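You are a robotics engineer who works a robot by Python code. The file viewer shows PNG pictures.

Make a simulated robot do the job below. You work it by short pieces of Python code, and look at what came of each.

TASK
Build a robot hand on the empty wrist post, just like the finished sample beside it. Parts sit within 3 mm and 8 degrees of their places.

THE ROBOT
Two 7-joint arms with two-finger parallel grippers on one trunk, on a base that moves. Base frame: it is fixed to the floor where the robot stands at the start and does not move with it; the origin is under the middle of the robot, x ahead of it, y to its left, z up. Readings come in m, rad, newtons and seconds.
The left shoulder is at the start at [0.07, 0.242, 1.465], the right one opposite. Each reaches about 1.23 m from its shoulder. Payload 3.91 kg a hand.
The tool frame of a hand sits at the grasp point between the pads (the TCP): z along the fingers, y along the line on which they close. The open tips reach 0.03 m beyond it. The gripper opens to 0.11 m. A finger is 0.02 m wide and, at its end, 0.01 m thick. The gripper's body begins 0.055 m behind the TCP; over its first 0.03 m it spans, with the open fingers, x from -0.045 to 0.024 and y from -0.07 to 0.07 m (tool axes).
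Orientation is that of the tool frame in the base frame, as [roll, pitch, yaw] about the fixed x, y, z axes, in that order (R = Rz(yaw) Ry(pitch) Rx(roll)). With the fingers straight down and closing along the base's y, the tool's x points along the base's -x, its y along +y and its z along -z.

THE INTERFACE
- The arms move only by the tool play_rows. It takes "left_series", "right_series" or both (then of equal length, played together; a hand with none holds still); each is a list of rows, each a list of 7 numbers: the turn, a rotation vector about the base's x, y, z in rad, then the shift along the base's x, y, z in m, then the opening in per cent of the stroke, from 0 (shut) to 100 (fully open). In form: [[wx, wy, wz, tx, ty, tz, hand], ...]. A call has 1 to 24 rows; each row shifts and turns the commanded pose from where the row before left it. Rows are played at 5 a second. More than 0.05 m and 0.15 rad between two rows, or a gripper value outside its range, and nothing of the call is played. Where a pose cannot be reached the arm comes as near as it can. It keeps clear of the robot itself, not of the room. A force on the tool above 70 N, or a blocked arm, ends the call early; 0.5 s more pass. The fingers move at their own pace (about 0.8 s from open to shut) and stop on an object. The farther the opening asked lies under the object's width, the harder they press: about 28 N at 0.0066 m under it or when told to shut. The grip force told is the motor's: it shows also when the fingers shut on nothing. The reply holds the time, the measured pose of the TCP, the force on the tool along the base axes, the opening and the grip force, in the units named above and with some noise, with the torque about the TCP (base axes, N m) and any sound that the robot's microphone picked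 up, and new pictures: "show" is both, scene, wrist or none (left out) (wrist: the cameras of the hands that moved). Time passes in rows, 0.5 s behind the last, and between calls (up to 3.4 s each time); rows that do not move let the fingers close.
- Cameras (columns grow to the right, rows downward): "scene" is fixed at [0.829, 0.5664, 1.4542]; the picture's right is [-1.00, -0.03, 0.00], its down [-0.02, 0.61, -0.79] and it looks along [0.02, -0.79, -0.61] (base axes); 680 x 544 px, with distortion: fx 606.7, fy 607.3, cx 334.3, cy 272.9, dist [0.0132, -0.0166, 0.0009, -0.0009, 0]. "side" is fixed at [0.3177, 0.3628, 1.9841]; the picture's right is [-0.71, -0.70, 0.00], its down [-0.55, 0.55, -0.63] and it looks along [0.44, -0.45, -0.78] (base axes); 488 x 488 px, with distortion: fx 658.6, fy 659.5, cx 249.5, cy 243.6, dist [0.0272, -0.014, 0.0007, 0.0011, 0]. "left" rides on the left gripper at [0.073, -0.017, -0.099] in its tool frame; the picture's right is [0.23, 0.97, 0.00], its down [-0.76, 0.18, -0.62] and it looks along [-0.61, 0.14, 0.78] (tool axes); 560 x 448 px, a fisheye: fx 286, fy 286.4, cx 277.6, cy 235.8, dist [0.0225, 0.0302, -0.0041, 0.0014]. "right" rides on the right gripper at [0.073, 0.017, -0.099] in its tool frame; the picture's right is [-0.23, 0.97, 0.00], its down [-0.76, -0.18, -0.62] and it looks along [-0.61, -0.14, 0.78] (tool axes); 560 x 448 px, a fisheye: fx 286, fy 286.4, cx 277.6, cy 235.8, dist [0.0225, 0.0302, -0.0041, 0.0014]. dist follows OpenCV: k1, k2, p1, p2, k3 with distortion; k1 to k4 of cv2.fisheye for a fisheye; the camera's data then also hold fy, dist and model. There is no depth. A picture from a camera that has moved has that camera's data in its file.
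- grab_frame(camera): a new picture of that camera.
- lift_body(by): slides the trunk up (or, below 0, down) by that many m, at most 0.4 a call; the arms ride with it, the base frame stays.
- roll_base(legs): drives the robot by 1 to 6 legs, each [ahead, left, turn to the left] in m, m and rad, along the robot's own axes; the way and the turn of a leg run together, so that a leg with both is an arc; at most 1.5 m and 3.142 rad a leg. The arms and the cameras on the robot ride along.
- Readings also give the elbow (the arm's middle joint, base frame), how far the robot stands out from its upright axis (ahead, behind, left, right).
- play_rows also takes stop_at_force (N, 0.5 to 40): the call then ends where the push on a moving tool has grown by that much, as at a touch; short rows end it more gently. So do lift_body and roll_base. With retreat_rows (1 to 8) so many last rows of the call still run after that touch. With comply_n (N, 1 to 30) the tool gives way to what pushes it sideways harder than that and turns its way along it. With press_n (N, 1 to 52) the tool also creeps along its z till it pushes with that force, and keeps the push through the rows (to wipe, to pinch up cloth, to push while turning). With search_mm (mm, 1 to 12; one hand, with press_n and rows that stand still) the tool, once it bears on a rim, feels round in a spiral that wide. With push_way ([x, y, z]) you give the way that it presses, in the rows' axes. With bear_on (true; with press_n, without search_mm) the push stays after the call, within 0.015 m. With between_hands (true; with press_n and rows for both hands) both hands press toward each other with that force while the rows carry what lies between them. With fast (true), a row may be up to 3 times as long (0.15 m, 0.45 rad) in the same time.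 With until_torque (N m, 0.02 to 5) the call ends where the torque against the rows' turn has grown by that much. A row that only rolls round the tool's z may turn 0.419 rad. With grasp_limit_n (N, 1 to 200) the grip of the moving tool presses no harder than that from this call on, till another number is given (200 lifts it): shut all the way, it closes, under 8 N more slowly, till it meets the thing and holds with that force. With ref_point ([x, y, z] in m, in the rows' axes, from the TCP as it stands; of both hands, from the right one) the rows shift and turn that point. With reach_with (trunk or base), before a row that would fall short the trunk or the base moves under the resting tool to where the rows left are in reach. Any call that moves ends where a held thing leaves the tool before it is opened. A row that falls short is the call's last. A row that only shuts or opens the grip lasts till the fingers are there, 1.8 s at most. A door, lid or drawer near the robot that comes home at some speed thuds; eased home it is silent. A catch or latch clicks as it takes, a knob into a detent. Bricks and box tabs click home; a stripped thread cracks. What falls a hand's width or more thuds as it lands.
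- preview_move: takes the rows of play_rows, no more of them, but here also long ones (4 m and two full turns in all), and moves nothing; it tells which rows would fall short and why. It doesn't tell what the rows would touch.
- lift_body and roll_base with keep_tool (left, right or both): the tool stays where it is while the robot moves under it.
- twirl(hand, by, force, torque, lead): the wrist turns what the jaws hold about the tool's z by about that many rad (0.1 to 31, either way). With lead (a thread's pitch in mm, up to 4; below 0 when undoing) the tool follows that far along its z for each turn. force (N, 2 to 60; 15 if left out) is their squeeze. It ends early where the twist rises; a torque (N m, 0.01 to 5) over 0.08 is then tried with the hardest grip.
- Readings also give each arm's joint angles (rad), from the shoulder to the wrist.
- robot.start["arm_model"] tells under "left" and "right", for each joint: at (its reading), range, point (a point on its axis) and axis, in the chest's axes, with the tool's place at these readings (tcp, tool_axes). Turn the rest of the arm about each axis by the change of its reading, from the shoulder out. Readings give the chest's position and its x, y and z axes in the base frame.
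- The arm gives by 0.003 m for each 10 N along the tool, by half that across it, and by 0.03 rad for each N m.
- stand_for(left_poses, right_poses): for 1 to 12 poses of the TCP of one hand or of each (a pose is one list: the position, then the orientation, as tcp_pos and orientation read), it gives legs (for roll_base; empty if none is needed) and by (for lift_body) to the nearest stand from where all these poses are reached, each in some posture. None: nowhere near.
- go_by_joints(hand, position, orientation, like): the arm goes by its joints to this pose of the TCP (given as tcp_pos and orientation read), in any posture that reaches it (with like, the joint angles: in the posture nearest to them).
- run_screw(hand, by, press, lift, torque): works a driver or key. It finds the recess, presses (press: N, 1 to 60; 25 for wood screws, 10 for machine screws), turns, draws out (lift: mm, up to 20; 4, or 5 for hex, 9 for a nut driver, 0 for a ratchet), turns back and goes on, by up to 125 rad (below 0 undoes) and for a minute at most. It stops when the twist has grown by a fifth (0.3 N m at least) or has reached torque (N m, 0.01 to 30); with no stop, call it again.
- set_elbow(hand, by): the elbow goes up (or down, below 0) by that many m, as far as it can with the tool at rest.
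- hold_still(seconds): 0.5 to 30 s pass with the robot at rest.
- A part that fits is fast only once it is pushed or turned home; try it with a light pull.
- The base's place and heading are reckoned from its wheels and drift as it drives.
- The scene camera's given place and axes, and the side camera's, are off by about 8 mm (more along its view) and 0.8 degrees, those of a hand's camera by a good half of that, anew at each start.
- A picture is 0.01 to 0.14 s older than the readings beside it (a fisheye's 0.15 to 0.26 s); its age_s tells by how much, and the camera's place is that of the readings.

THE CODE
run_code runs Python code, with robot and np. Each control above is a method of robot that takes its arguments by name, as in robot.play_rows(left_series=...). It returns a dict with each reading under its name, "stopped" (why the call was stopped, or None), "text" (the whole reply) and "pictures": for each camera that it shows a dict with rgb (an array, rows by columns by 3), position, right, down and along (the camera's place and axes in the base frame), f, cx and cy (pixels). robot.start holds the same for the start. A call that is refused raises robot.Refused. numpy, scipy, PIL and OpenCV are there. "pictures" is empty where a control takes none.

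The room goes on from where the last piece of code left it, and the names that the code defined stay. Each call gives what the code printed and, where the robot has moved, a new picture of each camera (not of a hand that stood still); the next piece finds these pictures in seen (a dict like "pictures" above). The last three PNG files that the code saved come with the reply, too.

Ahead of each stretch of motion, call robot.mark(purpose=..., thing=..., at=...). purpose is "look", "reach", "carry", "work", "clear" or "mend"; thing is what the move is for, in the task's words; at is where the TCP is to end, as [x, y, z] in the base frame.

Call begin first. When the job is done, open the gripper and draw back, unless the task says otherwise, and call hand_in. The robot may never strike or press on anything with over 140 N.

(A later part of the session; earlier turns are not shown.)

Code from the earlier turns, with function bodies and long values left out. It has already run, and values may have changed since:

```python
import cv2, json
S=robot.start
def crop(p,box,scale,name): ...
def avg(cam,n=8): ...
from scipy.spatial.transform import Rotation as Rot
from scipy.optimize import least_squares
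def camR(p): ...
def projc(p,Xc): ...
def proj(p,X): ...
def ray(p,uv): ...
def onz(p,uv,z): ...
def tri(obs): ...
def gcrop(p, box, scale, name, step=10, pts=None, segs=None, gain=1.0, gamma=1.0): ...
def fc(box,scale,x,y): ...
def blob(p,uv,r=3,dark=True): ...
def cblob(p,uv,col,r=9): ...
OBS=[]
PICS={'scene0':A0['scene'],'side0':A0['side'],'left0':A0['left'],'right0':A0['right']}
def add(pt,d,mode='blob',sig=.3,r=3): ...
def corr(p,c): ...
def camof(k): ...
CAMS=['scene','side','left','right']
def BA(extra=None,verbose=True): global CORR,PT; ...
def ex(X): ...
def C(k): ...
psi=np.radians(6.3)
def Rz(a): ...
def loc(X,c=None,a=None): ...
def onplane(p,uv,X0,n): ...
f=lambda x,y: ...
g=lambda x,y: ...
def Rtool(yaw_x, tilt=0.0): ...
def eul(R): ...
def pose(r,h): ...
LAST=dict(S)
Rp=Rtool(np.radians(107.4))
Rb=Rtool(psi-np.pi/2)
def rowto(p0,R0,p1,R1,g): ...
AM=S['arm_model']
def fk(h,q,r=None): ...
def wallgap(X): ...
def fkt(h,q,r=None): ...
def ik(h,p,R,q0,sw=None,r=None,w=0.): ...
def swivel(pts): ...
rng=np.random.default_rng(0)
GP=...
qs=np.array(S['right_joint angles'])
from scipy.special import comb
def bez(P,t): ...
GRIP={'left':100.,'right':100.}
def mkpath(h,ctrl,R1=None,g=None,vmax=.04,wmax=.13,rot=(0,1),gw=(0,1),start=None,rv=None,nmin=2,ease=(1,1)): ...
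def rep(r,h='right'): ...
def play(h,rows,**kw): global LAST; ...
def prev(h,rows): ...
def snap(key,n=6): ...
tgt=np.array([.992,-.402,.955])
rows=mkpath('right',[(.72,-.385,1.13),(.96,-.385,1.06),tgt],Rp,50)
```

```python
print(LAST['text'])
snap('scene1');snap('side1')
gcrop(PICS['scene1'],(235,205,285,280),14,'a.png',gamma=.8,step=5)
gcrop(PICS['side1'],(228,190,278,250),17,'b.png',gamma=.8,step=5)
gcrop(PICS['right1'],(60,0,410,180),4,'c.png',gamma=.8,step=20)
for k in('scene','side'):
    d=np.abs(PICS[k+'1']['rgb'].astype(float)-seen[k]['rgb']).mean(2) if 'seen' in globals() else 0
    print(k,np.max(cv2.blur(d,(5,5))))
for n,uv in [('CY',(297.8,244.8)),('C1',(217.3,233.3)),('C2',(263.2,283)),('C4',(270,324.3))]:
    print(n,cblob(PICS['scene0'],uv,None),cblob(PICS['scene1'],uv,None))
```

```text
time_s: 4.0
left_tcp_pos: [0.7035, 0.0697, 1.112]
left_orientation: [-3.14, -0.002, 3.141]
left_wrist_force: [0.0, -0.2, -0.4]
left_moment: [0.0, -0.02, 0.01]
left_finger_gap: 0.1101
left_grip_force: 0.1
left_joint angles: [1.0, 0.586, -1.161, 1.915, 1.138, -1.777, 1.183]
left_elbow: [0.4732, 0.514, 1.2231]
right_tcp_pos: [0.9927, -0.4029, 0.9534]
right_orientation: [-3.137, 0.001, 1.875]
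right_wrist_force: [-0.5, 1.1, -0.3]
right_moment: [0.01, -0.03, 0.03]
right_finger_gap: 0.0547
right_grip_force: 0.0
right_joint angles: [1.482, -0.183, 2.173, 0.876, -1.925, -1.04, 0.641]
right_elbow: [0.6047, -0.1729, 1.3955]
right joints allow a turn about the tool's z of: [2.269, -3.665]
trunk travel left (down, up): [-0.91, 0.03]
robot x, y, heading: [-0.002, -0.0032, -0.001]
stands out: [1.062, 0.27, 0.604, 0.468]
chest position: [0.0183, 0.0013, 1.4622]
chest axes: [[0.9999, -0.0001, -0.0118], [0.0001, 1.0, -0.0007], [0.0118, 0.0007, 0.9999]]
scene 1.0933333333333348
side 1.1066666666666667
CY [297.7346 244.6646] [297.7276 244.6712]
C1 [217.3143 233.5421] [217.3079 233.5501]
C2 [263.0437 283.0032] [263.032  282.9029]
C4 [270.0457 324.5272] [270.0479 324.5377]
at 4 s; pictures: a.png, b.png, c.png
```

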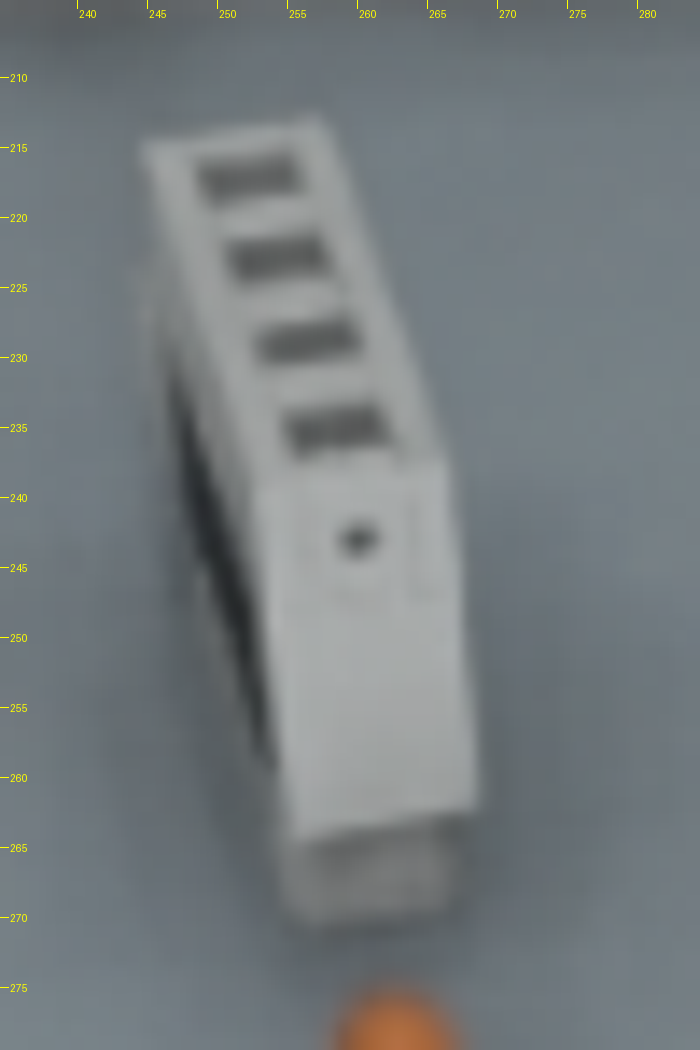

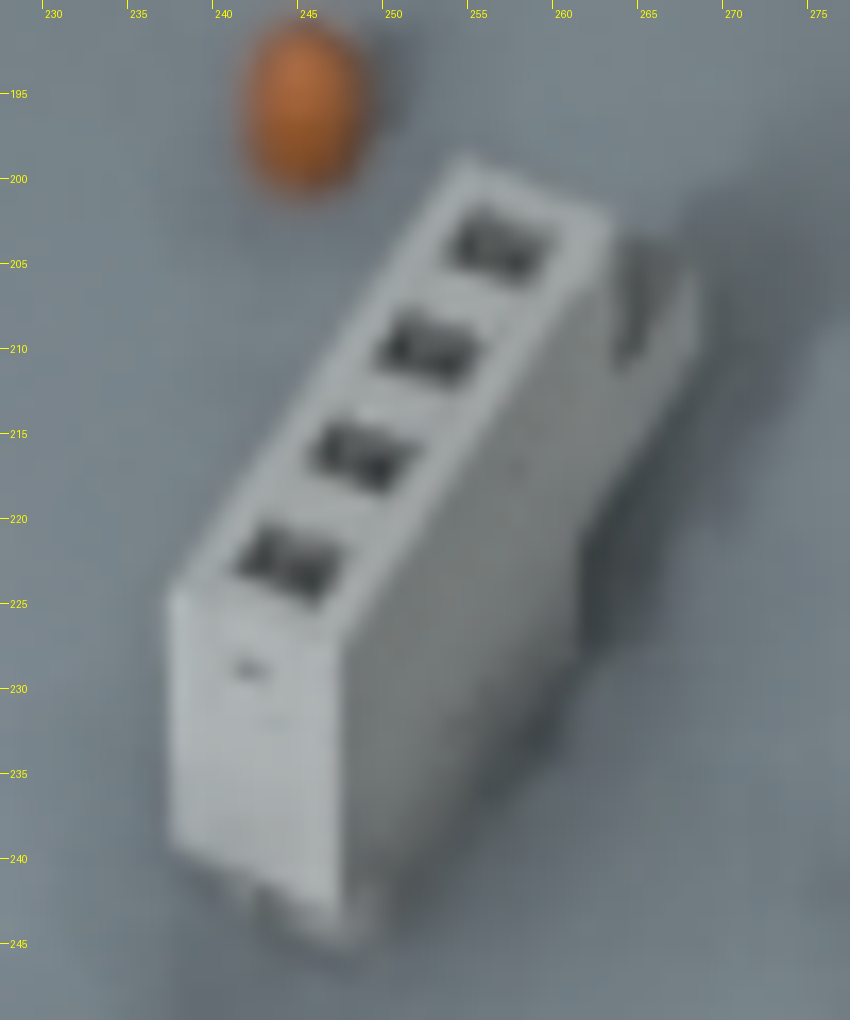

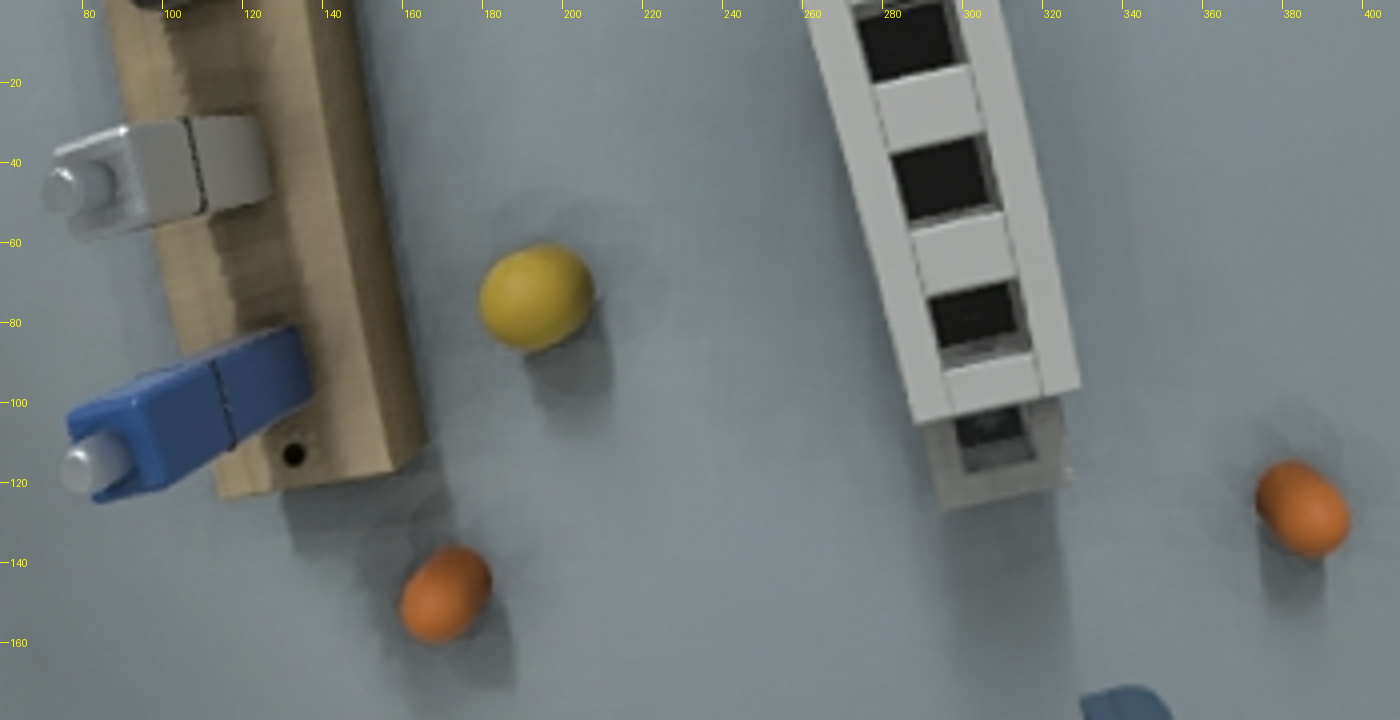

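```python
add('CY',dict(right1=(193.7,73.7)),'col',1.,20)
add('C1',dict(right1=(385.3,126.5)),'col',1.,18)
add('C3',dict(right1=(171,148)),'col',1.,18)
add('R2',dict(right1=(133,113)),r=4); add('R2',dict(right0=(346,236.5)),r=2,sig=.5)
add('P4',dict(scene1=(252.3,217.2),side1=(256.9,204),right1=(304,79.3)),'raw',.5)
add('P3',dict(scene1=(254.3,223),side1=(252.7,210.2),right1=(296,44.7)),'raw',.5)
add('P2',dict(scene1=(256.4,229),side1=(248.8,216.3),right1=(287,9.7)),'raw',.5)
add('P1',dict(scene1=(258.5,235.2),side1=(244.6,222.7)),'raw',.4)
add('Pc1',dict(scene1=(244.5,214.4),side1=(254.7,198.6),right1=(329.3,96)),'raw',.5)
add('Pc2',dict(scene1=(257.4,212.7),side1=(263.5,202.2),right1=(288.3,105.2)),'raw',.5)
add('PH1',dict(scene1=(260,243),side1=(242,229)),r=2,sig=.4)
add('G4',dict(scene0=(326,225),side0=f(559,577),left0=g(99,606),right1=(75,46.5)),'raw',.9)
add('G5',dict(scene0=(324.8,206),side0=f(639,474),right1=(80.3,116.5)),'raw',.9)
BA(ex,2);
for a,b in(('P1','P2'),('P2','P3'),('P3','P4'),('Pc1','Pc2')): d=PT[a]-PT[b]; print(d,np.linalg.norm(d),np.degrees(np.arctan2(d[1],d[0])))
print([robot.grab_frame(camera='right')['pictures']['right']['position'] for _ in range(3)])
```

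```text
cost 17.858752130614075 198
scene [ 0.0072 -0.0014 -0.0032  0.0042 -0.0019 -0.0176]
side [-0.0032 -0.004   0.0024 -0.0016  0.0033  0.0002]
left [ 0.0018  0.0037 -0.001  -0.0041  0.0011  0.0069]
right [-0.0074 -0.0024  0.0096 -0.0022 -0.0021 -0.0059]
B1 [ 0.7504 -0.1275  0.8247] scene0:[ 0.4 -0.1] side0:[-0.1  0. ] left0:[-0.   0.3] right0:[-0.1  0. ]
B2 [ 0.7422 -0.0558  0.8248] scene0:[-0.1  0.1] side0:[-0.1 -0.1] left0:[-0.1 -0. ] right0:[-0.  -0.3]
B3 [ 0.794  -0.0502  0.8248] scene0:[0. 0.] side0:[-0.1  0. ] left0:[-0.1 -0. ]
B4 [ 0.802  -0.1219  0.8248] scene0:[-0.1 -0. ] left0:[ 0.1 -0.1] right0:[-0.  -0.1]
C1 [ 1.0797 -0.3832  0.8257] scene0:[-0.1 -0.1] side0:[-0.4  0. ] left0:[ 0.2 -0.1] right1:[-0.7  0.4]
C2 [ 0.9727 -0.2341  0.8254] scene0:[ 0.1 -0.1] side0:[-0.1 -0.1] right0:[ 0.1 -0. ]
C3 [ 0.8985 -0.4147  0.8256] scene0:[-0.1  0.4] right0:[0.2 0.1] right1:[-0.1  0.3]
CY [ 0.9229 -0.3512  0.8256] scene0:[ 0. -0.] side0:[-0.3 -0. ] left0:[ 0.1 -0.1] right1:[-0.2  0.3]
G4 [ 0.8677 -0.3197  0.8903] scene0:[0.4 0.1] side0:[0.  0.5] left0:[-0.7  0.4] right1:[ 0.2 -0.1]
G5 [ 0.8722 -0.3601  0.9039] scene0:[0.  0.4] side0:[ 0.1 -0.4] right1:[-0.1  0. ]
P1 [ 0.9828 -0.2855  0.8889] scene1:[-0. -0.] side1:[0. 0.]
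P2 [ 0.9897 -0.3066  0.8875] scene1:[-0.2  0.1] side1:[ 0.4 -0.1] right1:[-0. -0.]
P3 [ 0.9958 -0.325   0.888 ] scene1:[-0.2  0.1] side1:[ 0.4 -0.1] right1:[ 0.  -0.1]
P4 [ 1.0019 -0.3438  0.8884] scene1:[-0.1 -0. ] side1:[0.1 0.1] right1:[ 0. -0.]
PH [ 0.9828 -0.3678  0.8807] scene0:[-0.1 -0.2] side0:[-0.1  0. ] left0:[ 0.1 -0.2]
PH1 [ 0.9792 -0.2744  0.8802] scene1:[-0. -0.] side1:[0. 0.]
PS [0.8092 0.1252 0.8221] left0:[ 0. -0.] right0:[-0.  0.]
Pc1 [ 1.017  -0.3518  0.8889] scene1:[-0.  0.] side1:[-0.  -0.1] right1:[-0. -0.]
Pc2 [ 0.9945 -0.3594  0.8884] scene1:[ 0.1 -0. ] side1:[ 0.7 -0.1] right1:[ 0.1 -0.1]
R1 [ 0.8529 -0.1833  0.8383] scene0:[0. 0.] side0:[-0.1 -0. ] left0:[-0.  -0.1]
R2 [ 0.8744 -0.3779  0.8387] right1:[0. 0.] right0:[ 0.1 -0.1]
S1 [0.9487 0.0858 0.8247] scene0:[ 0.  -0.1] left0:[ 0. -0.] right0:[0.1 0.2]
S2 [0.9411 0.1574 0.8247] scene0:[0. 0.] left0:[-0.   0.2] right0:[-0.   0.1] side0:[0.1 0.2]
S4 [0.9999 0.0911 0.8248] left0:[ 0.1 -0.1] right0:[-0.1  0.2]
[-0.0069  0.0211  0.0014] 0.022286050960171357 108.16447096708674
[-0.0061  0.0184 -0.0005] 0.019431473005906467 108.38245080040518
[-0.006   0.0187 -0.0004] 0.019689251827032076 107.76198284235748
[0.0225 0.0077 0.0005] 0.023732904345410873 18.834772857316587
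[array([ 0.9886, -0.3267,  1.0495]), array([ 0.9886, -0.3267,  1.0495]), array([ 0.9886, -0.3267,  1.0495])]
at 4 s; pictures: none, as the robot has not moved
```

```python
robot.mark(purpose='reach',thing='palm',at=[.9927,-.4029,.9534])
r=robot.set_elbow(hand='right',by=-.30); LAST=r; rep(r); print(r['text'])
```

```text
right t 7.5 stopped None tcp [ 0.9913 -0.4017  0.9526] xaz 107.60 z [-0.0005  0.003  -1.    ] F [0.2, -0.3, -0.6] M [0.01, 0.0, -0.02] gap 0.0547 gf 0.0
   q [0.834, 0.052, 0.293, 0.873, -0.18, -1.682, 1.005] elbow [0.4944, -0.2825, 1.1311] wallgap 0.276 chest [0.0156, 0.0009, 1.464]
   + right hand out of reach, approached as far as the arm can : row 1
time_s: 7.5
left_tcp_pos: [0.704, 0.069, 1.1127]
left_orientation: [-3.14, -0.002, 3.141]
left_wrist_force: [-0.3, 0.4, -0.9]
left_moment: [0.02, -0.01, -0.02]
left_finger_gap: 0.1101
left_grip_force: 0.0
left_joint angles: [0.998, 0.585, -1.164, 1.911, 1.134, -1.773, 1.182]
left_elbow: [0.4755, 0.5158, 1.2261]
right_tcp_pos: [0.9913, -0.4017, 0.9526]
right_orientation: [-3.142, -0.003, 1.878]
right_wrist_force: [0.2, -0.3, -0.6]
right_moment: [0.01, 0.0, -0.02]
right_finger_gap: 0.0547
right_grip_force: 0.0
right_joint angles: [0.834, 0.052, 0.293, 0.873, -0.18, -1.682, 1.005]
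right_elbow: [0.4944, -0.2825, 1.1311]
right hand out of reach, approached as far as the arm can: row 1
trunk travel left (down, up): [-0.91, 0.03]
robot x, y, heading: [-0.002, -0.0032, -0.001]
stands out: [1.052, 0.27, 0.603, 0.456]
chest position: [0.0156, 0.0009, 1.464]
chest axes: [[0.9999, 0.0, -0.011], [0.0, 1.0, 0.0], [0.011, 0.0, 0.9999]]
at 8 s; pictures: scene, side
```

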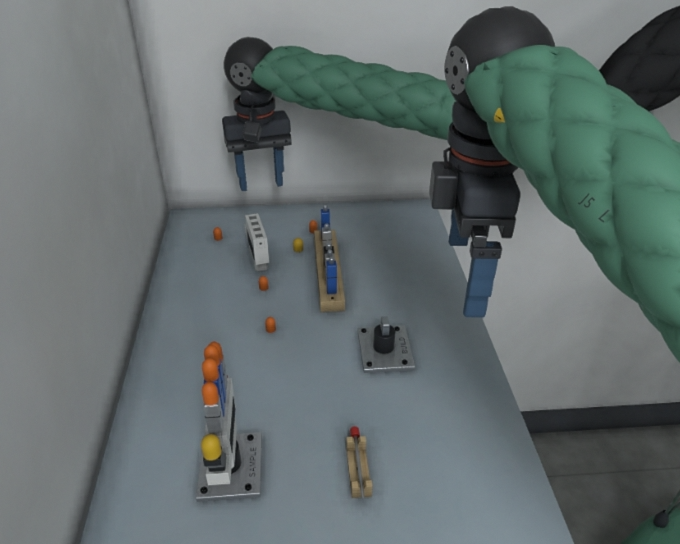

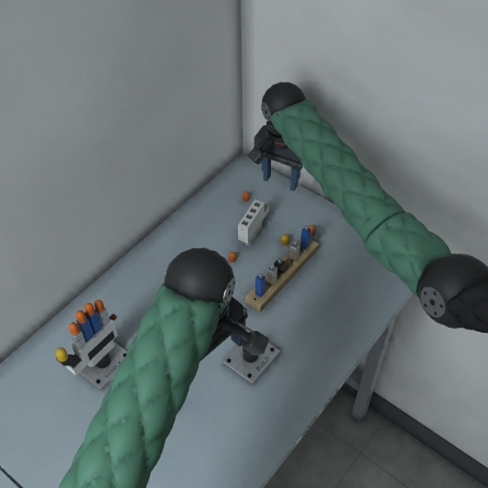

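```python
Rp=Rtool(np.radians(108.3)); pg=np.array([.9925,-.3153,.882])
p0,R0=pose(LAST,'right')
rows=[rowto(p0,R0,pg+[0,0,.07],Rp,50),[0,0,0,0,0,-.07,50],[0,0,0,0,0,.13,50],[0,0,np.radians(168),-.22,.227,-.03,50],[0,0,0,0,0,-.06,50]]
print(robot.preview_move(right_series=rows)['text'])
rows=mkpath('right',[(.9945,-.322,.958),(.9925,-.3153,.95),pg],Rp,42,vmax=.03,rot=(0,.6))
if prev('right',rows):
    robot.mark(purpose='reach',thing='palm',at=pg.tolist())
    play('right',rows,); snap('right2')
    gcrop(PICS['right2'],(150,30,420,310),4,'a.png',gamma=.8,step=20)
```

```text
every row is in reach
7 rows: every row is in reach
right t 10.4 stopped None tcp [ 0.9915 -0.3153  0.8858] xaz 108.46 z [-0.004  -0.0056 -1.    ] F [0.6, -0.2, 0.1] M [0.0, 0.01, -0.03] gap 0.0464 gf 0.2
   q [0.812, -0.024, 0.262, 0.789, -0.209, -1.571, 1.082] elbow [0.4855, -0.2418, 1.1209] wallgap 0.317 chest [0.0161, 0.0014, 1.4642]
   + right joints allow a turn about the tool's z of : [2.094, -4.363]
at 10 s; pictures: scene, right, side, a.png
```

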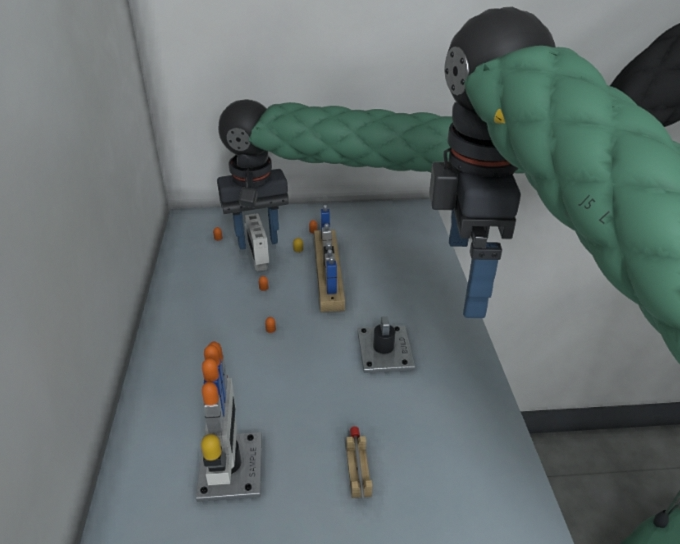

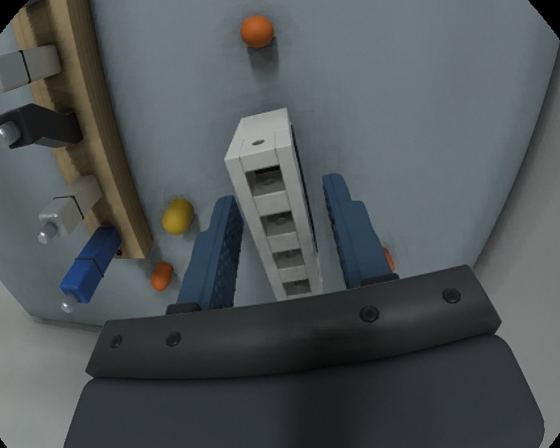

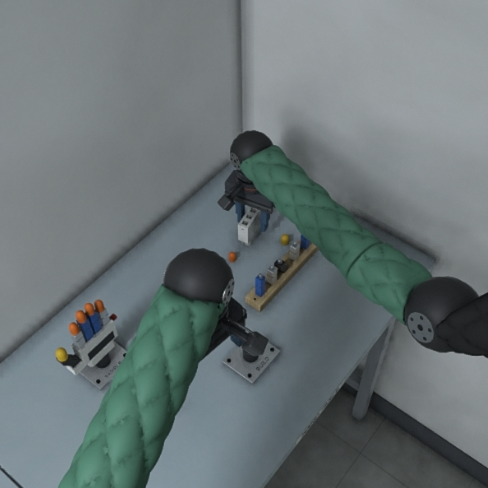

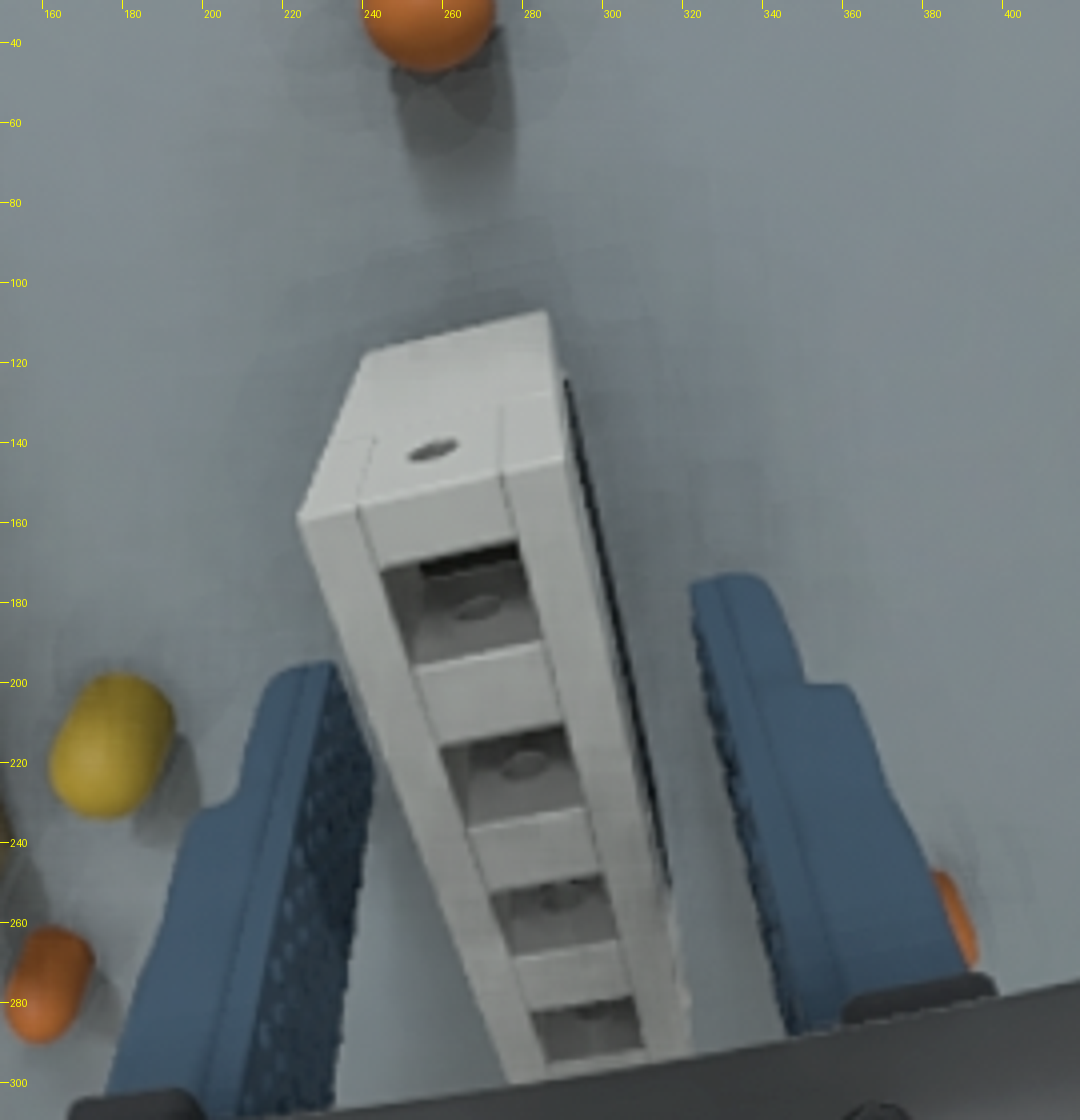

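```python
# nominal mount of the hand cameras, from the start readings
MOUNT={}
for h in('left','right'):
    p,R=pose(S,h); q=S['pictures'][h]; MOUNT[h]=(R.T@(q['position']-p),R.T@camR(q)); print(h,MOUNT[h])
def toolof(pic,h='right'):
    t,M=MOUNT[h]; R=camR(pic)@M.T; return pic['position']-R@t,R
print(toolof(PICS['right2']),pose(LAST,'right'))
snap('right2b'); print(toolof(PICS['right2b']))
print(np.abs(PICS['right2b']['rgb'].astype(float)-PICS['right2']['rgb']).mean())
print(blob(PICS['right2'],(257.7,141.8),7),blob(PICS['right2b'],(257.7,141.8),7))
gcrop(PICS['right2b'],(215,100,325,210),10,'a.png',gamma=.9,step=5)
gcrop(PICS['right2b'],(235,200,345,310),10,'b.png',gamma=.9,step=5)
gcrop(PICS['right2b'],(0,30,200,320),4,'c.png',gamma=.8,step=10)
```

```text
left (array([ 0.0733, -0.015 , -0.0993]), array([[ 0.2286, -0.762 , -0.6059],
       [ 0.9735,  0.1791,  0.142 ],
       [ 0.0003, -0.6223,  0.7828]]))
right (array([ 0.0724,  0.0178, -0.096 ]), array([[-0.2256, -0.7626, -0.6062],
       [ 0.9742, -0.1765, -0.1405],
       [ 0.0002, -0.6223,  0.7828]]))
(array([ 0.9923, -0.3148,  0.8862]), array([[-0.3136,  0.9496, -0.0026],
       [ 0.9495,  0.3136, -0.0066],
       [-0.0054, -0.0045, -1.    ]])) (array([ 0.9915, -0.3153,  0.8858]), array([[-0.3167,  0.9485, -0.004 ],
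       [ 0.9485,  0.3166, -0.0056],
       [-0.004 , -0.0056, -1.    ]]))
(array([ 0.9923, -0.3148,  0.8862]), array([[-0.3136,  0.9496, -0.0026],
       [ 0.9495,  0.3136, -0.0066],
       [-0.0054, -0.0045, -1.    ]]))
1.8581300488945578
[257.7172 142.3332] [257.7217 142.3333]
at 10 s; pictures: a.png, b.png, c.png
```

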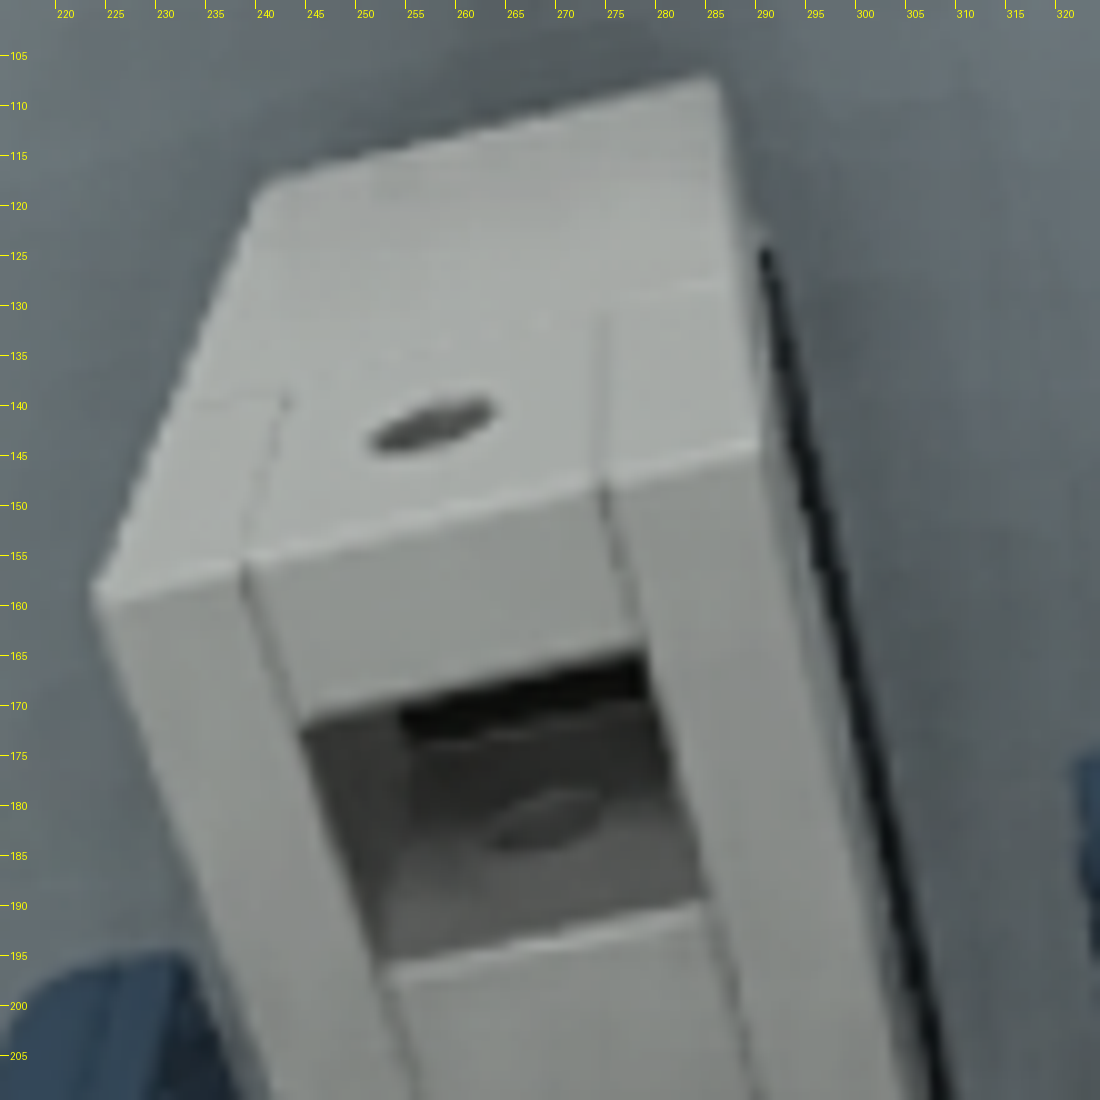

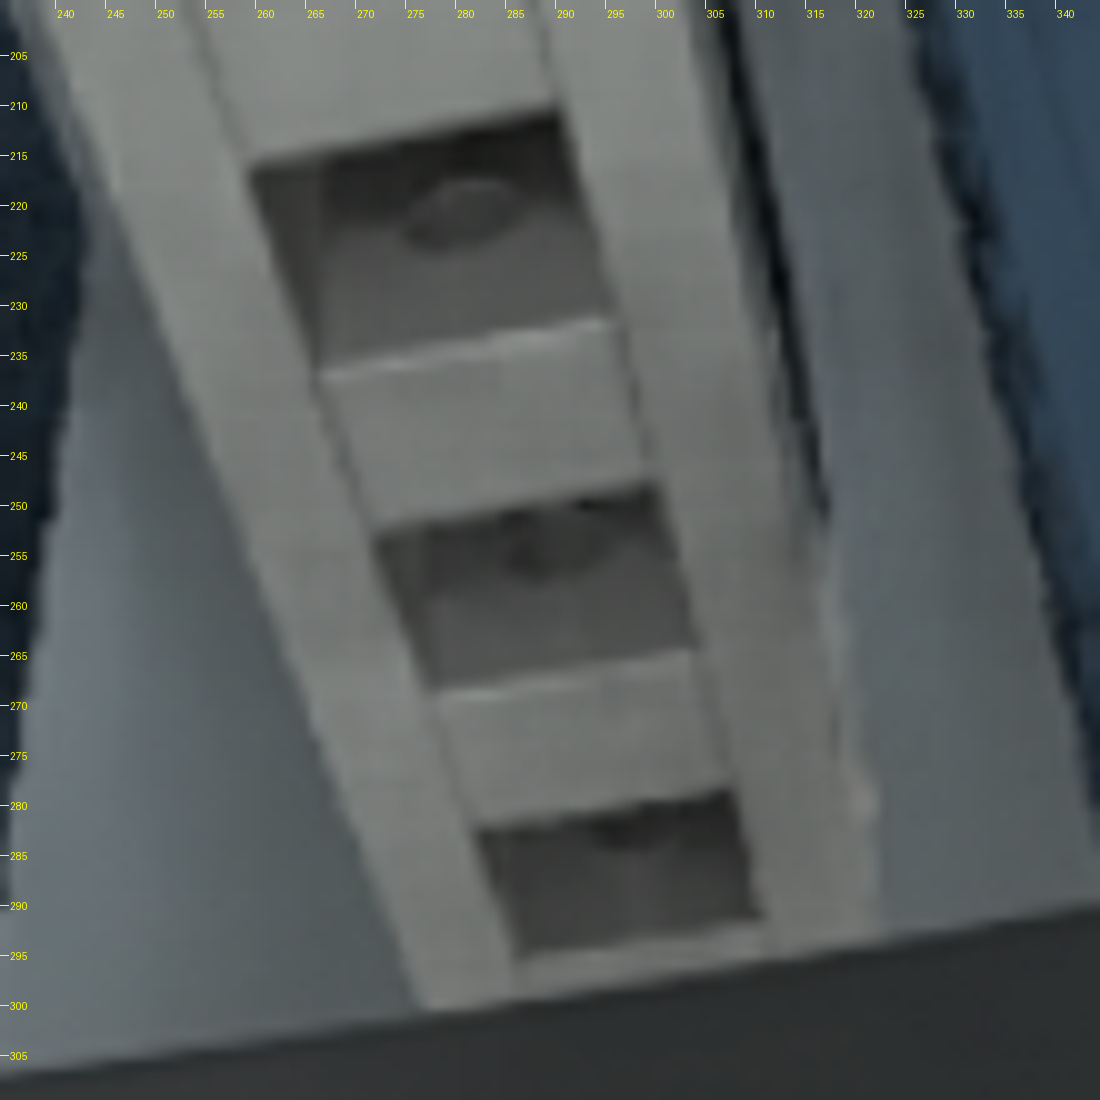

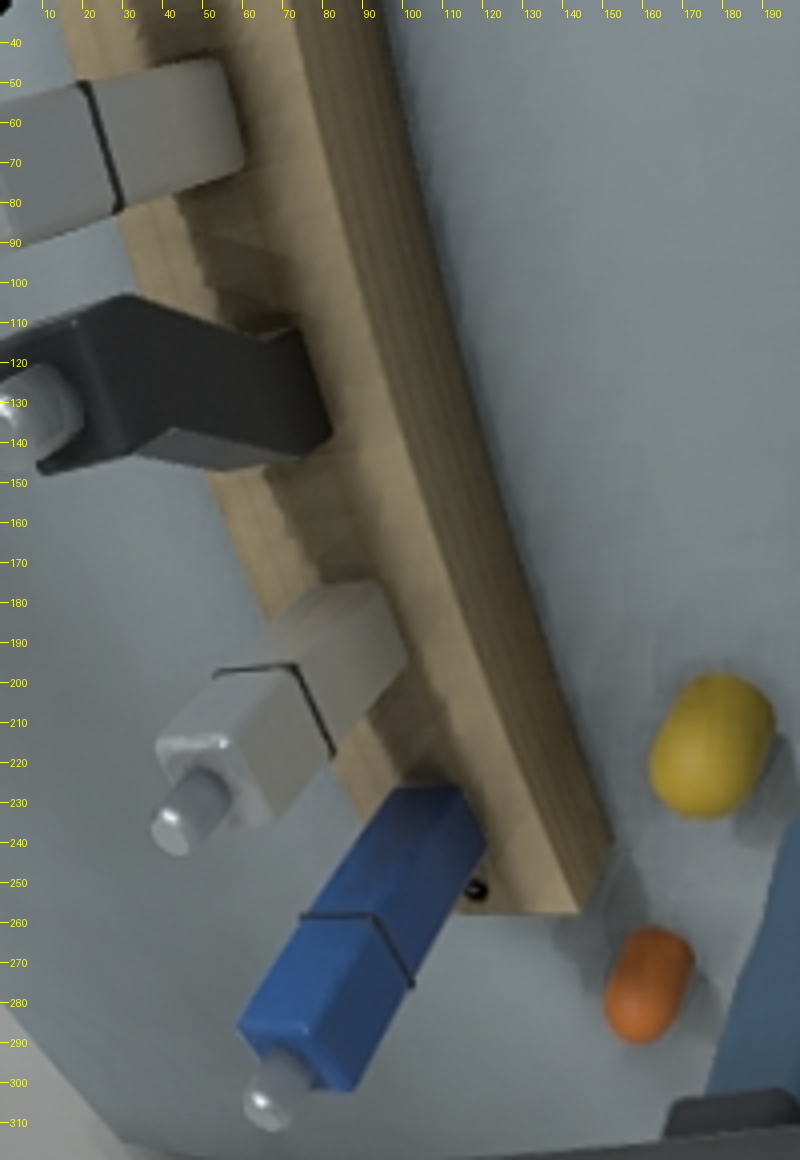

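```python
PAR={};SIG={};MO=[]   # parameters, priors, model observations (pic, fn(P)->X, uv, sigma)
def par(n,v,s=1.): PAR[n]=np.atleast_1d(np.array(v,float)).copy(); SIG[n]=(PAR[n].copy(),np.ones_like(PAR[n])*s)
for c in CAMS:
    par('cam_'+c,np.zeros(6),(1 if c in('scene','side') else .55)*np.array([.009,.009,.009,.005,.005,.008])); PAR['cam_'+c][:]=CORR[c]
par('zt',.817);par('plate',[.026,.036,.008],[.01,.01,.01]);par('B',[.772,-.089,psi]);par('Sm',[.97,.124])
par('pd',[.012,.041,.052,.009,.0063,.0053,.02,.072,.03,.053,.066],.01) # W L Hb hp a b pitch H Ht vt Lt
par('palm1',[.9925,-.3153,np.radians(-161.7)]);par('palm0',[.995,-.406,np.radians(-163)])
def palmpt(key,fn):
    def F(P):
        q=P[key]; return np.array([q[0],q[1],P['zt'][0]+P['pd'][7]])+Rz(q[2])@np.array(fn(*P['pd']))
    return F
def platept(which,su,sv):
    def F(P):
        c=P[which]; return np.array([c[0],c[1],P['zt'][0]+P['plate'][2]])+Rz(P['B'][2])@np.array([su*P['plate'][0],sv*P['plate'][1],0])
    return F
def mo(k,F,uv,s=.4): MO.append((k,F,np.array(uv,float),s))
SG={'1':(-1,-1),'2':(-1,1),'3':(1,1),'4':(1,-1)}
par('capz',[.0095,.0095],.002)
for k,n,uv,s in OBS:
    if n[0] in'BS' and n[1] in SG: mo(k,platept('B' if n[0]=='B' else 'Sm',*SG[n[1]]),uv,s)
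    elif n[0]=='C':
        if n not in PAR: par(n,PT[n][:2])
        mo(k,lambda P,n=n:np.r_[P[n],P['zt'][0]+P['capz'][int(n=='CY')]],uv,s)
    elif n in('R1','R2','PS','G4','G5'):
        if n not in PAR: par(n,PT[n])
        mo(k,lambda P,n=n:P[n],uv,s)
    elif n in('P1','P2','P3','P4') and not k.startswith('right'):
        mo(k,palmpt('palm1',lambda W,L,Hb,hp,a,b,p,H,Ht,vt,Lt,i=int(n[1]):(0,(i-2.5)*p,0)),uv,s)
    elif n in('PH','PH1'):
        mo(k,palmpt('palm0' if n=='PH' else 'palm1',lambda W,L,Hb,hp,a,b,p,H,Ht,vt,Lt:(0,-L,-hp)),uv,s)
def corner(su,sv,bot=0): return lambda W,L,Hb,hp,a,b,p,H,Ht,vt,Lt:(su*W,sv*L,-Hb*bot)
def sock(i,su,sv,dz=0): return lambda W,L,Hb,hp,a,b,p,H,Ht,vt,Lt:(su*a,(i-2.5)*p+sv*b,-hp*dz)
phole=lambda W,L,Hb,hp,a,b,p,H,Ht,vt,Lt:(0,-L,-hp)
R2F=[(corner(1,-1),(223.5,158.8)),(corner(-1,-1),(290.7,143.7)),(corner(1,-1,1),(240.3,117.7)),(corner(-1,-1,1),(286,106.8)),(phole,(257.7,142.3))]
for i,cs in enumerate([[(244.2,171.6),(279,164.3),(252.6,196.3),(285,189.4)],[(259,215.8),(290.4,210),(266.3,236.7),(295.5,231.3)],[(271.4,252.8),(300,247.5),(277.6,269),(304,264.3)],[(281.8,282.4),(307.6,278.3),(286,295.3),(311,291.6)]]):
    for (su,sv),uv in zip([(1,-1),(-1,-1),(1,1),(-1,1)],cs): R2F.append((sock(i+1,su,sv),uv))
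for i,uv in enumerate([(269,181.6),(280.7,221)]): R2F.append((sock(i+1,0,1,1),uv))
for fn,uv in R2F: mo('right2',palmpt('palm1',fn),uv)
for fn,uv in [(corner(-1,1),(329.3,96)),(corner(1,1),(288.3,105.2)),(sock(4,1,-1),(291.5,74)),(sock(4,-1,-1),(313,69.5)),(sock(4,-1,1),(317.5,87.3)),(sock(4,1,1),(295.5,91.7)),(sock(3,1,-1),(282,37.5)),(sock(3,-1,-1),(305,33)),(sock(3,-1,1),(309.7,52.3)),(sock(3,1,1),(286.7,57)),(sock(2,1,1),(277.7,20)),(sock(2,-1,1),(301.3,15.3))]:
    mo('right1',palmpt('palm1',fn),uv,.5)
for k,fn,uv in [('scene1',corner(-1,1),(244.5,214.4)),('scene1',corner(1,1),(257.4,212.7)),('side1',corner(-1,1),(254.7,198.6)),('side1',corner(1,1),(263.5,202.2)),('scene1',corner(-1,-1),(252.7,238.7)),('scene1',corner(1,-1),(266.4,237.2)),('scene1',corner(-1,-1,1),(255.5,264.4)),('scene1',corner(1,-1,1),(268.5,262)),('side1',corner(-1,-1),(237.4,224)),('side1',corner(1,-1),(247.7,227)),('side1',corner(-1,-1,1),(237.6,239.3)),('side1',corner(1,-1,1),(247.5,243))]:
    mo(k,palmpt('palm1',fn),uv,.6)
for i,(a,b) in enumerate([((263.4,206.9),(273,199.1)),((261.4,201.3),(277,193.2)),((259.7,196.1),(280.7,187.3)),((257.8,191),(284.6,181.6))]):
    mo('scene0',palmpt('palm0',sock(i+1,0,0)),a);mo('side0',palmpt('palm0',sock(i+1,0,0)),b)
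mo('right2',lambda P:P['R2'],(118.5,251.7),.6)
for n,uv,r_ in [('CY',(177.5,215.7),22),('C3',(162,275.5),18),('C2',(257,31),22)]:
    mo('right2',lambda P,n=n:np.r_[P[n],P['zt'][0]+P['capz'][int(n=='CY')]],cblob(PICS['right2'],uv,None,r_),1.)
mo('right2',lambda P:P['G4'],(42.3,237),.9);mo('right2',lambda P:P['G5'],(66,306),.9)
EXTRA=[]
def CP(k,P=None):
    P=P or PAR; return corr(PICS[k],P['cam_'+camof(k)]+P.get('e_'+k,0))
def solve(free=None,show=True,keys=None):
    ks=keys or sorted({m[0] for m in MO})
    for k in ks:
        if camof(k) in('left','right') and 'e_'+k not in PAR: par('e_'+k,np.zeros(6),np.array([.0012]*3+[.0004]*3))
    names=list(free or PAR); idx=np.cumsum([0]+[len(PAR[n]) for n in names])
    G={k:[m for m in MO if m[0]==k] for k in ks}
    UV={k:np.array([m[2] for m in G[k]]) for k in ks}; SS={k:np.array([m[3] for m in G[k]])[:,None] for k in ks}
    def mk(x):
        P=dict(PAR); P.update({n:x[idx[i]:idx[i+1]] for i,n in enumerate(names)}); return P
    def res(x):
        P=mk(x); r=[((proj(CP(k,P),np.array([m[1](P) for m in G[k]]))-UV[k])/SS[k]).ravel() for k in ks]
        r+=[(P[n]-SIG[n][0])/SIG[n][1] for n in names]; r+=[np.atleast_1d(e(P)) for e in EXTRA]
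        return np.concatenate(r)
    s=least_squares(res,np.concatenate([PAR[n] for n in names]),loss='soft_l1',f_scale=2,x_scale=.001,max_nfev=40)
    PAR.update(mk(s.x.copy())); sd_=np.sqrt(np.diag(np.linalg.pinv(s.jac.T@s.jac)))
    if show:
        print('cost %.1f n %d'%(s.cost,len(s.fun)))
        for i,n in enumerate(names):
            if show is True or n in show: print(' ',n,PAR[n],'+-',np.round(sd_[idx[i]:idx[i+1]]*1000,1))
        for k in ks:
            e=proj(CP(k),np.array([m[1](PAR) for m in G[k]]))-UV[k]; print('  ',k,'rms %.2f max %.2f'%(np.sqrt((e**2).mean()),np.abs(e).max()),end=';')
        print()
solve()
```

```text
cost 53.4 n 349
  cam_scene [ 0.0076 -0.0014 -0.003   0.0036 -0.0023 -0.0165] +- [2.8 2.9 2.7 3.4 3.3 4.2]
  cam_side [-0.0032 -0.0034  0.0022 -0.0026  0.0024  0.0014] +- [3.  3.1 2.9 4.3 4.  4.8]
  cam_left [ 0.0015  0.0042 -0.0008 -0.0052  0.0017  0.0069] +- [3.4 2.9 2.5 2.2 2.1 2.7]
  cam_right [-0.0083 -0.001   0.011  -0.0027 -0.0024 -0.0043] +- [2.6 2.1 2.4 1.5 2.  2.5]
  zt [0.8168] +- [3.2]
  plate [0.0259 0.036  0.0086] +- [0.2 0.2 1.7]
  B [ 0.7728 -0.0894  0.1093] +- [1.6 1.7 3.7]
  Sm [0.9712 0.1237] +- [2.  2.3]
  pd [0.012  0.0424 0.0527 0.0088 0.0063 0.0054 0.0203 0.0728 0.03   0.053  0.066 ] +- [ 0.1  0.2  0.7  0.2  0.   0.1  0.1  1.5 10.  10.  10. ]
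  palm1 [ 0.9927 -0.3154 -2.8279] +- [1.4 1.4 3.1]
  palm0 [ 0.9958 -0.4087 -2.8401] +- [1.4 1.4 9.9]
  capz [0.0094 0.0095] +- [1.5 1.5]
  R1 [ 0.8535 -0.1838  0.8389] +- [1.5 1.7 2.9]
  CY [ 0.9235 -0.3515] +- [1.3 1.4]
  C1 [ 1.0799 -0.3834] +- [1.6 1.5]
  C2 [ 0.9733 -0.2345] +- [1.5 1.5]
  C3 [ 0.8993 -0.4148] +- [1.3 1.3]
  PS [0.8099 0.1245 0.8227] +- [2.3 2.5 3.6]
  R2 [ 0.8752 -0.3779  0.8392] +- [1.3 1.2 3. ]
  G4 [ 0.869  -0.3203  0.8916] +- [1.4 1.4 2.9]
  G5 [ 0.8735 -0.36    0.9049] +- [1.4 1.4 2.9]
  e_left0 [ 0.0001  0.0002 -0.     -0.0001  0.      0.    ] +- [1.2 1.2 1.2 0.4 0.4 0.4]
  e_right0 [-0.0003  0.      0.0001 -0.      0.     -0.    ] +- [1.2 1.1 1.1 0.4 0.4 0.4]
  e_right1 [ 0.0001  0.0006 -0.0004  0.0002  0.     -0.0014] +- [1.2 1.2 1.2 0.3 0.4 0.8]
  e_right2 [-0.0002 -0.0007  0.0008 -0.0002 -0.0001  0.0014] +- [1.1 1.1 1.2 0.3 0.4 0.8]
   left0 rms 0.30 max 1.02;   right0 rms 0.14 max 0.33;   right1 rms 0.44 max 0.76;   right2 rms 0.27 max 0.91;   scene0 rms 0.18 max 0.53;   scene1 rms 0.35 max 1.09;   side0 rms 0.19 max 0.66;   side1 rms 0.39 max 1.18;
at 10 s; pictures: none, as the robot has not moved
```

```python
CMD={'right':(np.array([.9932,-.3156,.8844]),Rtool(np.radians(108.15))),'left':pose(S,'left')}
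def play(h,rows,**kw):
    global LAST
    for i in range(0,len(rows),24):
        ch=rows[i:i+24]
        r=robot.play_rows(**{h+'_series':ch},**kw); LAST=r; GRIP[h]=ch[-1][6]
        p,R=CMD[h]
        for w in ch: p=p+w[3:6]; R=Rot.from_rotvec(w[:3]).as_matrix()@R
        CMD[h]=(p,R)
        rep(r,h)
        if r['stopped'] or any(k in kw for k in('press_n','comply_n','search_mm')): CMD[h]=pose(r,h)
        if r['stopped']: break
    print('   cmd-meas',(CMD[h][0]-pose(r,h)[0])*1000)
    return r
def go(h,ctrl,R1=None,g=None,check=True,kw={},**k):
    rows=mkpath(h,ctrl,R1,g,start=CMD[h],**k)
    if check and not prev(h,rows): raise RuntimeError('not in reach')
    return play(h,rows,**kw)
def grip(h,g,n=1,**kw): return play(h,[[0,0,0,0,0,0,g]]*n,**kw)
robot.mark(purpose='reach',thing='palm',at=[.9925,-.3153,.885])
r=grip('right',0,show='wrist'); print(toolof(r['pictures']['right'])[0],pose(r,'right')[0])
snap('right3'); gcrop(PICS['right3'],(215,100,325,210),10,'a.png',gamma=.9,step=5)
assert .018<r['right_finger_gap']<.027
psi=PAR['B'][2]; Rb=Rtool(psi-np.pi/2)
tgt=np.r_[PAR['B'][:2],.956]
rows=mkpath('right',[(.993,-.3156,1.0),(.97,-.29,1.04),(.85,-.17,1.02),(.785,-.10,1.0),tgt],Rb,0,start=CMD['right'],rot=(.06,.88),wmax=.148,vmax=.035)
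pp=CMD['right'][0]+np.cumsum(np.array(rows)[:,3:6],0); print(np.c_[pp,np.degrees(np.cumsum(np.array(rows)[:,2]))])
prev('right',rows)
```

```text
right t 11.3 stopped None tcp [ 0.9915 -0.315   0.8856] xaz 108.46 z [-0.0018 -0.0059 -1.    ] F [-0.8, 0.2, -0.2] M [0.01, 0.05, 0.02] gap 0.0237 gf 27.6
   q [0.808, -0.024, 0.262, 0.792, -0.209, -1.569, 1.082] elbow [0.4854, -0.2385, 1.1175] wallgap 0.320 chest [0.0163, 0.0014, 1.4642]
   + left_mean force : [-0.08, -0.1, -0.42]
   + right_mean force : [-0.27, -0.06, 0.19]
   + right joints allow a turn about the tool's z of : [2.094, -4.363]
   cmd-meas [ 1.7 -0.6 -1.2]
[ 0.9917 -0.3139  0.8858] [ 0.9915 -0.315   0.8856]
[[  0.993   -0.3154   0.8997   0.    ]
 [  0.9909  -0.3132   0.9297   5.9389]
 [  0.9869  -0.3091   0.9511  14.1972]
 [  0.9812  -0.3031   0.968   22.4555]
 [  0.9739  -0.2955   0.9812  30.7137]
 [  0.9655  -0.2868   0.9911  38.972 ]
 [  0.9565  -0.2776   0.9985  47.2302]
 [  0.9473  -0.2681   1.0038  55.4885]
 [  0.938   -0.2586   1.0077  63.7467]
 [  0.9287  -0.249    1.0104  72.005 ]
 [  0.9194  -0.2395   1.0122  80.2633]
 [  0.9101  -0.2299   1.0133  88.5215]
 [  0.9007  -0.2203   1.0138  96.7798]
 [  0.8913  -0.2106   1.0137 105.038 ]
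 [  0.8816  -0.2006   1.0132 113.2963]
 [  0.8716  -0.1904   1.0121 121.5545]
 [  0.8613  -0.1798   1.0105 129.8128]
 [  0.8504  -0.1686   1.0083 138.0711]
 [  0.8388  -0.1566   1.0053 146.3293]
 [  0.8258  -0.1433   1.001  154.5876]
 [  0.8107  -0.1277   0.9946 162.8458]
 [  0.791   -0.1075   0.9822 168.1122]
 [  0.7771  -0.0935   0.9663 168.1122]
 [  0.7728  -0.0894   0.956  168.1122]]
24 rows: every row is in reach
at 11 s; pictures: scene, right, side, a.png
```

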